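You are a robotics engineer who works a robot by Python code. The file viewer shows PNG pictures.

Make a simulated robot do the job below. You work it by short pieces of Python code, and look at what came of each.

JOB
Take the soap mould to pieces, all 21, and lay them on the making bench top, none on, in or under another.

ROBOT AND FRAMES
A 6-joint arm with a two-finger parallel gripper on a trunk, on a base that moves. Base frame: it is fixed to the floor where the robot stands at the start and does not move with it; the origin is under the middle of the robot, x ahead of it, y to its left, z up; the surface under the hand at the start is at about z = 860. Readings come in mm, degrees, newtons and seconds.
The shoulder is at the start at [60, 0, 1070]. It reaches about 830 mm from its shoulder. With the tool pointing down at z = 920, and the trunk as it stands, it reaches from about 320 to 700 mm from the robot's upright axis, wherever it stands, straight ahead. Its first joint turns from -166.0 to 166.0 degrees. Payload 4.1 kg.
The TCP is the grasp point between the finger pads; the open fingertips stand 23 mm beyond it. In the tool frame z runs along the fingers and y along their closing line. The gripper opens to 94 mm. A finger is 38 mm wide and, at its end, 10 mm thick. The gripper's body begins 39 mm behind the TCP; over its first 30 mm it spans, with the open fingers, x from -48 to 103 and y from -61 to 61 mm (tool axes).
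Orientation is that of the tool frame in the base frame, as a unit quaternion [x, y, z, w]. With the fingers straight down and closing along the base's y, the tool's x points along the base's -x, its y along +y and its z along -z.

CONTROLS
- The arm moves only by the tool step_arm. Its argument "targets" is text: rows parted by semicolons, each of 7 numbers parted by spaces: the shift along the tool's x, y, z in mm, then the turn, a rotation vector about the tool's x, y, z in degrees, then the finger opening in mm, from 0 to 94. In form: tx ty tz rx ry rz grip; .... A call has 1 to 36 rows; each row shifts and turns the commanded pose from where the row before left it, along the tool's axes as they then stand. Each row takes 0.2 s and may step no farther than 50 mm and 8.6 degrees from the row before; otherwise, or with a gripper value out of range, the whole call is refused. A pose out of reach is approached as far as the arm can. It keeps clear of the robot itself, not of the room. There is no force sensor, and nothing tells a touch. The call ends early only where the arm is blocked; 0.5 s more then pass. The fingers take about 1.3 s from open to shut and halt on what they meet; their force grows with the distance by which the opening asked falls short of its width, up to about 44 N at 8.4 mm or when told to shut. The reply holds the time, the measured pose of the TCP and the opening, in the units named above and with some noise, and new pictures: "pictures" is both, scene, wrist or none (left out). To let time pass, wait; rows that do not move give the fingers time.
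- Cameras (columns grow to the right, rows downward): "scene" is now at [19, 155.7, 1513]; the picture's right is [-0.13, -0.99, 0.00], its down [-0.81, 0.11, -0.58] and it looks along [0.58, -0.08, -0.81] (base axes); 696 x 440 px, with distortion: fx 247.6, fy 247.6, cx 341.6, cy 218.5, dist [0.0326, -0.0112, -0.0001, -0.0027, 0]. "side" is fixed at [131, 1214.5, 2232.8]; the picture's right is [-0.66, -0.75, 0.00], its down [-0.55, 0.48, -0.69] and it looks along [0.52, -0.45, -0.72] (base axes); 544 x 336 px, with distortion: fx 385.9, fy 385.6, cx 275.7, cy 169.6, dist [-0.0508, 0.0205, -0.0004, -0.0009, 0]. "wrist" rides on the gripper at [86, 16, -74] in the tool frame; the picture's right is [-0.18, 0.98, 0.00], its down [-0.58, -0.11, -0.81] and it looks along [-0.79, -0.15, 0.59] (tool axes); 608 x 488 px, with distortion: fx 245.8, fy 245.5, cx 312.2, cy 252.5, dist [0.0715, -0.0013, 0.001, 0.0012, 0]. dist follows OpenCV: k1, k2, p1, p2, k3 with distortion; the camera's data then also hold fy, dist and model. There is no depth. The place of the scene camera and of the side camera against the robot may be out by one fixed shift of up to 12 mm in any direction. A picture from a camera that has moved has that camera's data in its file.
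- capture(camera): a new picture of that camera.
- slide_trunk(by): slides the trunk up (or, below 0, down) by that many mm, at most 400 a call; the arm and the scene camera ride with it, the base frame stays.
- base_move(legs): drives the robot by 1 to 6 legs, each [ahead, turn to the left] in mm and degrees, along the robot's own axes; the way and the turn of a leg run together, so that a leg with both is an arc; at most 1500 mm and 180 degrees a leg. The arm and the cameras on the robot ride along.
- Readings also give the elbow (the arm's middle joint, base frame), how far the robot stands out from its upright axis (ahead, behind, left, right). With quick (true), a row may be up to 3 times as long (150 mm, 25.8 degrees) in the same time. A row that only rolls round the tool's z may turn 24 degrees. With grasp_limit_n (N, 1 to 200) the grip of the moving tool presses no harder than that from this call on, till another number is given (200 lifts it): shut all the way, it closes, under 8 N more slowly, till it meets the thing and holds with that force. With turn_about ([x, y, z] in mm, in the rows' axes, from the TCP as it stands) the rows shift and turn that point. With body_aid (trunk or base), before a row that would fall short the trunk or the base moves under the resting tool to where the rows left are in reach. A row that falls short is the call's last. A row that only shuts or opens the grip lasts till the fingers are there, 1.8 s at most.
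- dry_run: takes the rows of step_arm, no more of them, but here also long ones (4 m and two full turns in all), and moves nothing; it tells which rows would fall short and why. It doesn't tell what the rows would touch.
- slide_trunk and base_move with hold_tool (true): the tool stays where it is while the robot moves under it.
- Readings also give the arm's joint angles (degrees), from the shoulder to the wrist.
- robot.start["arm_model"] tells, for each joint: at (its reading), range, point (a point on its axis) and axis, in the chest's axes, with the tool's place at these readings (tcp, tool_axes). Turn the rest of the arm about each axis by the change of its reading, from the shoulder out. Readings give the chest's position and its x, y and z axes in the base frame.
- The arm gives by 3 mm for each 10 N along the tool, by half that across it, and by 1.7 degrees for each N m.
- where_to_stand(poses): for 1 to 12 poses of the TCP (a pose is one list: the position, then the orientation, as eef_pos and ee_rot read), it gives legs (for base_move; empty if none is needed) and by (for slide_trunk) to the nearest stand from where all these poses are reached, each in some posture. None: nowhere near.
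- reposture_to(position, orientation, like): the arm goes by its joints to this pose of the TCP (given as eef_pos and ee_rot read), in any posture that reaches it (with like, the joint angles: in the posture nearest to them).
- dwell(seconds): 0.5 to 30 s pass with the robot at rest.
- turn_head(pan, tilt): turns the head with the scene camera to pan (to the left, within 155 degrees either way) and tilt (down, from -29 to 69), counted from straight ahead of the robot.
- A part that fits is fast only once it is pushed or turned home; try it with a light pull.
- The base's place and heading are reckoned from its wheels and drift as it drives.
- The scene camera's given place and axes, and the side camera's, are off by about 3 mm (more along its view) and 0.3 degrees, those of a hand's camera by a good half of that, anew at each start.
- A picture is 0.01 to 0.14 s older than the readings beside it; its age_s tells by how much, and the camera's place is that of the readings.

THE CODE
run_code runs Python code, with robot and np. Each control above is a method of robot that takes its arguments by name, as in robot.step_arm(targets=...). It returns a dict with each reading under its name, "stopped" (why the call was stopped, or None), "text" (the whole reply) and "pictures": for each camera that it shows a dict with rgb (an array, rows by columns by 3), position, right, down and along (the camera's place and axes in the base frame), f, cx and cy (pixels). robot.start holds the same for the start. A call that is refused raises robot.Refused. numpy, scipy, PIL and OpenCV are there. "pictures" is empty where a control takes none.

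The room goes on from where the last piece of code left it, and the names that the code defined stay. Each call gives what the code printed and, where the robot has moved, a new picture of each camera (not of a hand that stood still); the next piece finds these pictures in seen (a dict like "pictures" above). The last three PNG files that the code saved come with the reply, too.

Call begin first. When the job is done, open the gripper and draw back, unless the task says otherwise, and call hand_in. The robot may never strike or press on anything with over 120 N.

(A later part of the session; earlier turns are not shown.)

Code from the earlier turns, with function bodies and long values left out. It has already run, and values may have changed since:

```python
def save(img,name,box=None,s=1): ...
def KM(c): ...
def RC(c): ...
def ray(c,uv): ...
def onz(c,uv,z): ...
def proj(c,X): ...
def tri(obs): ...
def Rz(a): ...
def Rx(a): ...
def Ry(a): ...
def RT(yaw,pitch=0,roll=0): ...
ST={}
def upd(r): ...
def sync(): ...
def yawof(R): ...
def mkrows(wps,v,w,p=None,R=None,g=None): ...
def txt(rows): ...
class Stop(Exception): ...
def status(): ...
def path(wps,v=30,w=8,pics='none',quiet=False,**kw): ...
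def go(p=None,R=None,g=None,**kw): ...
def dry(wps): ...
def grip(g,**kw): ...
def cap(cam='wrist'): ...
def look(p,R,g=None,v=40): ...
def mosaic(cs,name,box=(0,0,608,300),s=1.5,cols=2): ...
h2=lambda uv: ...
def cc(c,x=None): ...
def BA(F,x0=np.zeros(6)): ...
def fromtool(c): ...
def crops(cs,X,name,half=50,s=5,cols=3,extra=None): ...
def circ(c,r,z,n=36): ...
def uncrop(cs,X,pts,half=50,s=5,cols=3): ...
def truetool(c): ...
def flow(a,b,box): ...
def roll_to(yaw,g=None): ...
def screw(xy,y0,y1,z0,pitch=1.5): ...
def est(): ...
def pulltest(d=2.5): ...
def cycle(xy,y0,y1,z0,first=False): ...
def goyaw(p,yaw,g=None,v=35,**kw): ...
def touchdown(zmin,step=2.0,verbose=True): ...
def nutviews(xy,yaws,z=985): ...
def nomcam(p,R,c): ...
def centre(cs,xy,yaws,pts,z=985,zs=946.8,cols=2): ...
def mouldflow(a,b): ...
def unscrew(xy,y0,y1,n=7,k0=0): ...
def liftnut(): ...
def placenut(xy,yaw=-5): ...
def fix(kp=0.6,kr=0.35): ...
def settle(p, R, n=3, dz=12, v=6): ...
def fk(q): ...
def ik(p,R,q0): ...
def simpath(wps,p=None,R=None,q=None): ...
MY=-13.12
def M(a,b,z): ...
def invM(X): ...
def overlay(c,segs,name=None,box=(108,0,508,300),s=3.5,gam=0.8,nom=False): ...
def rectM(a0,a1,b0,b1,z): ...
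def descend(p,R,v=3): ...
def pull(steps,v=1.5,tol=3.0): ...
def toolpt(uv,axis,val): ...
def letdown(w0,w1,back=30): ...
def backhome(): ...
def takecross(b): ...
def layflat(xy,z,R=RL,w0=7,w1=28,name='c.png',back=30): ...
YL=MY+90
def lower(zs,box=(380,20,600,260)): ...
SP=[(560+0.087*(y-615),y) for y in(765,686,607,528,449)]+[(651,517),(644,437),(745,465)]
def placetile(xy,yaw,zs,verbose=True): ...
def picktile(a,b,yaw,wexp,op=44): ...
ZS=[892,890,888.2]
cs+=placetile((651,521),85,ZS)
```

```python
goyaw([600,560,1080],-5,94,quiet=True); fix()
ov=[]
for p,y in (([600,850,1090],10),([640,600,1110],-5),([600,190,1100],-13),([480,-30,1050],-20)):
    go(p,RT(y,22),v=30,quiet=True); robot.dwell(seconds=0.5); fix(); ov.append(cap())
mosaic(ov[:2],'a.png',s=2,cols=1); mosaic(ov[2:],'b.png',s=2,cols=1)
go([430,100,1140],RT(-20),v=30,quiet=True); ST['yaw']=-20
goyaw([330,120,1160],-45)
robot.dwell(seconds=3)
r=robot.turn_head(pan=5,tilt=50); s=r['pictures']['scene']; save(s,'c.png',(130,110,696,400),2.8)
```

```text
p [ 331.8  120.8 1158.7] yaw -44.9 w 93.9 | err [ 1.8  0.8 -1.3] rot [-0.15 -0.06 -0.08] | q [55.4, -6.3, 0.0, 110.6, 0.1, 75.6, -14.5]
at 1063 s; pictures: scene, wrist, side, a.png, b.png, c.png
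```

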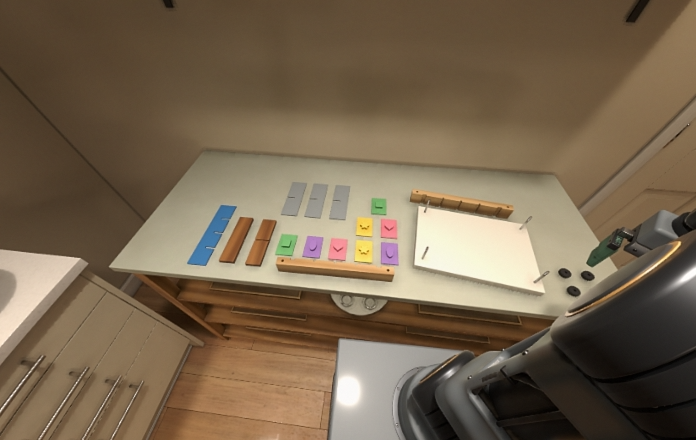

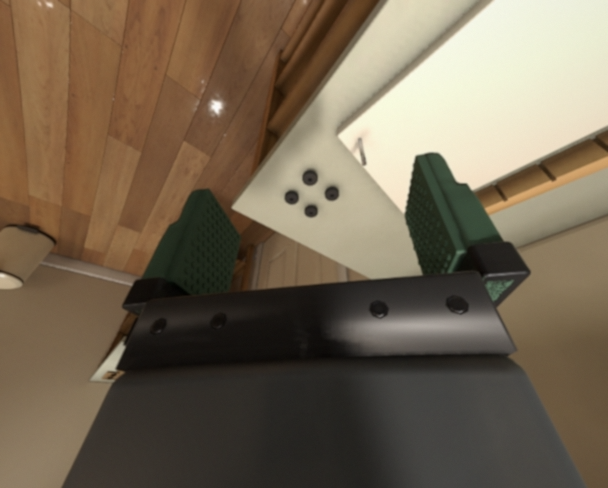

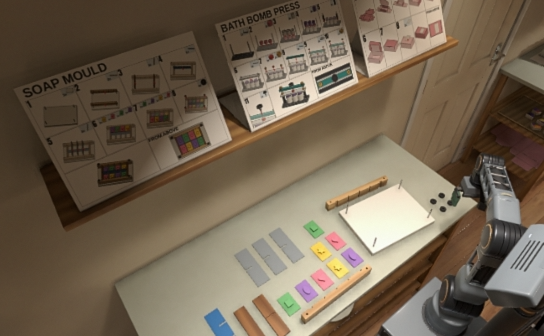

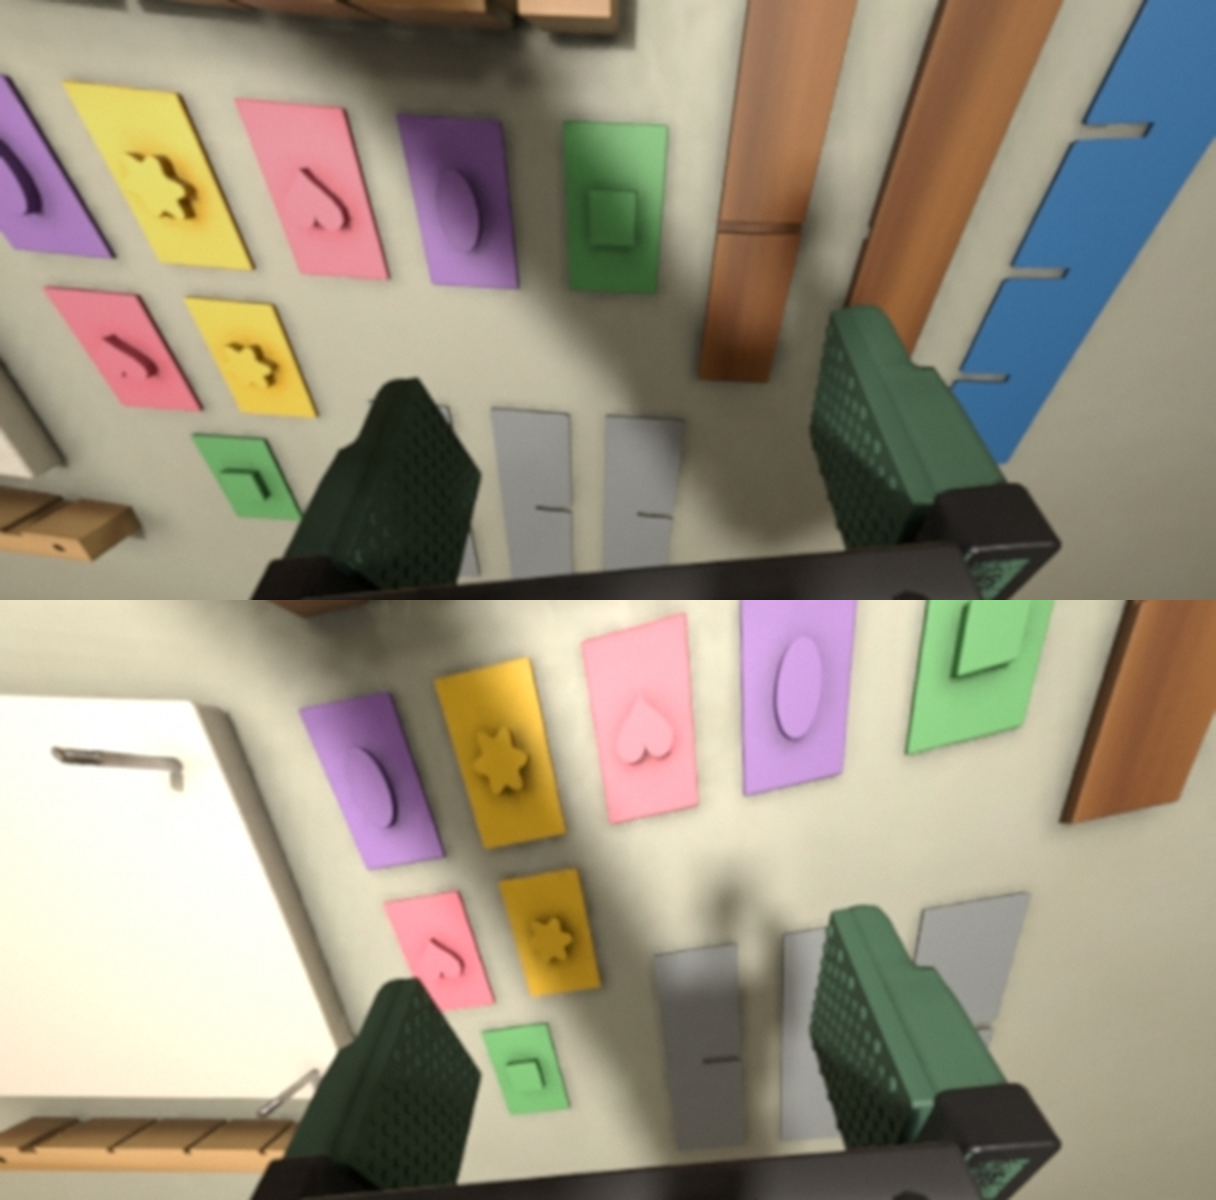

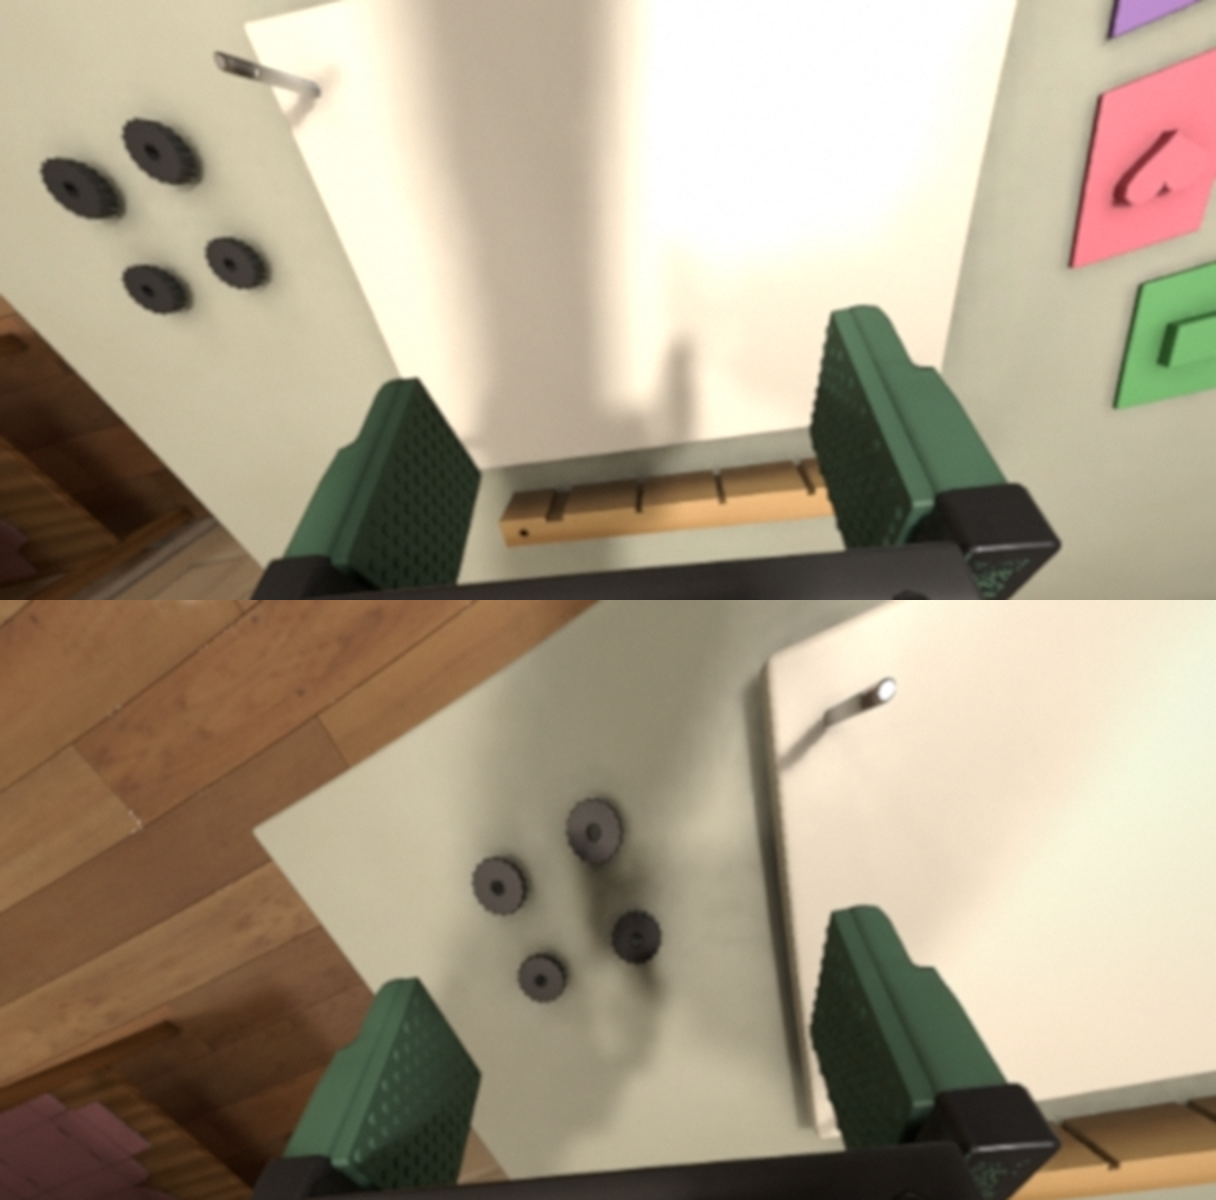

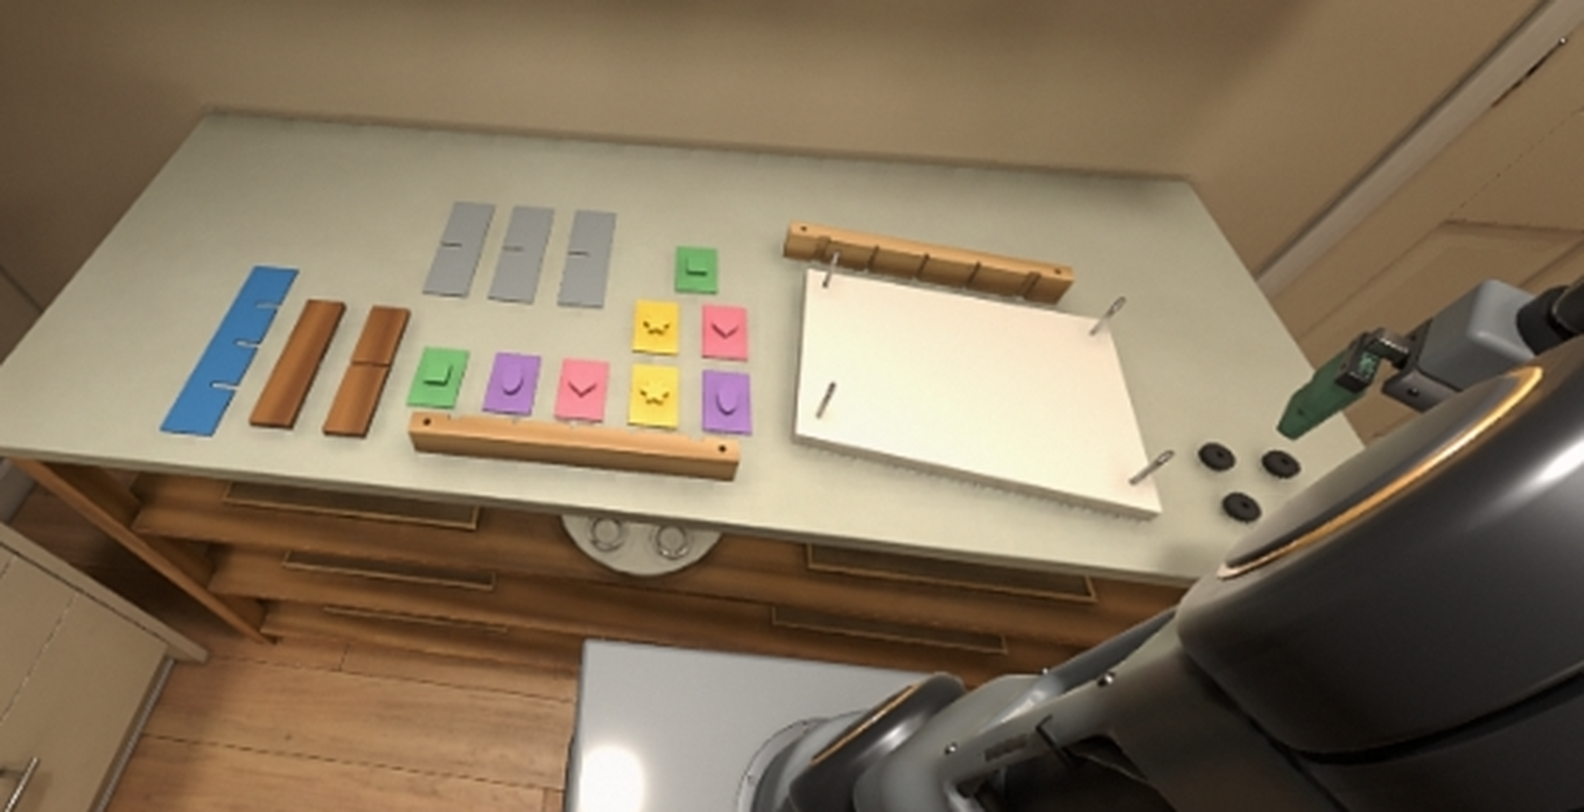

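Request:
hand_in()

```text
Handed in.
```

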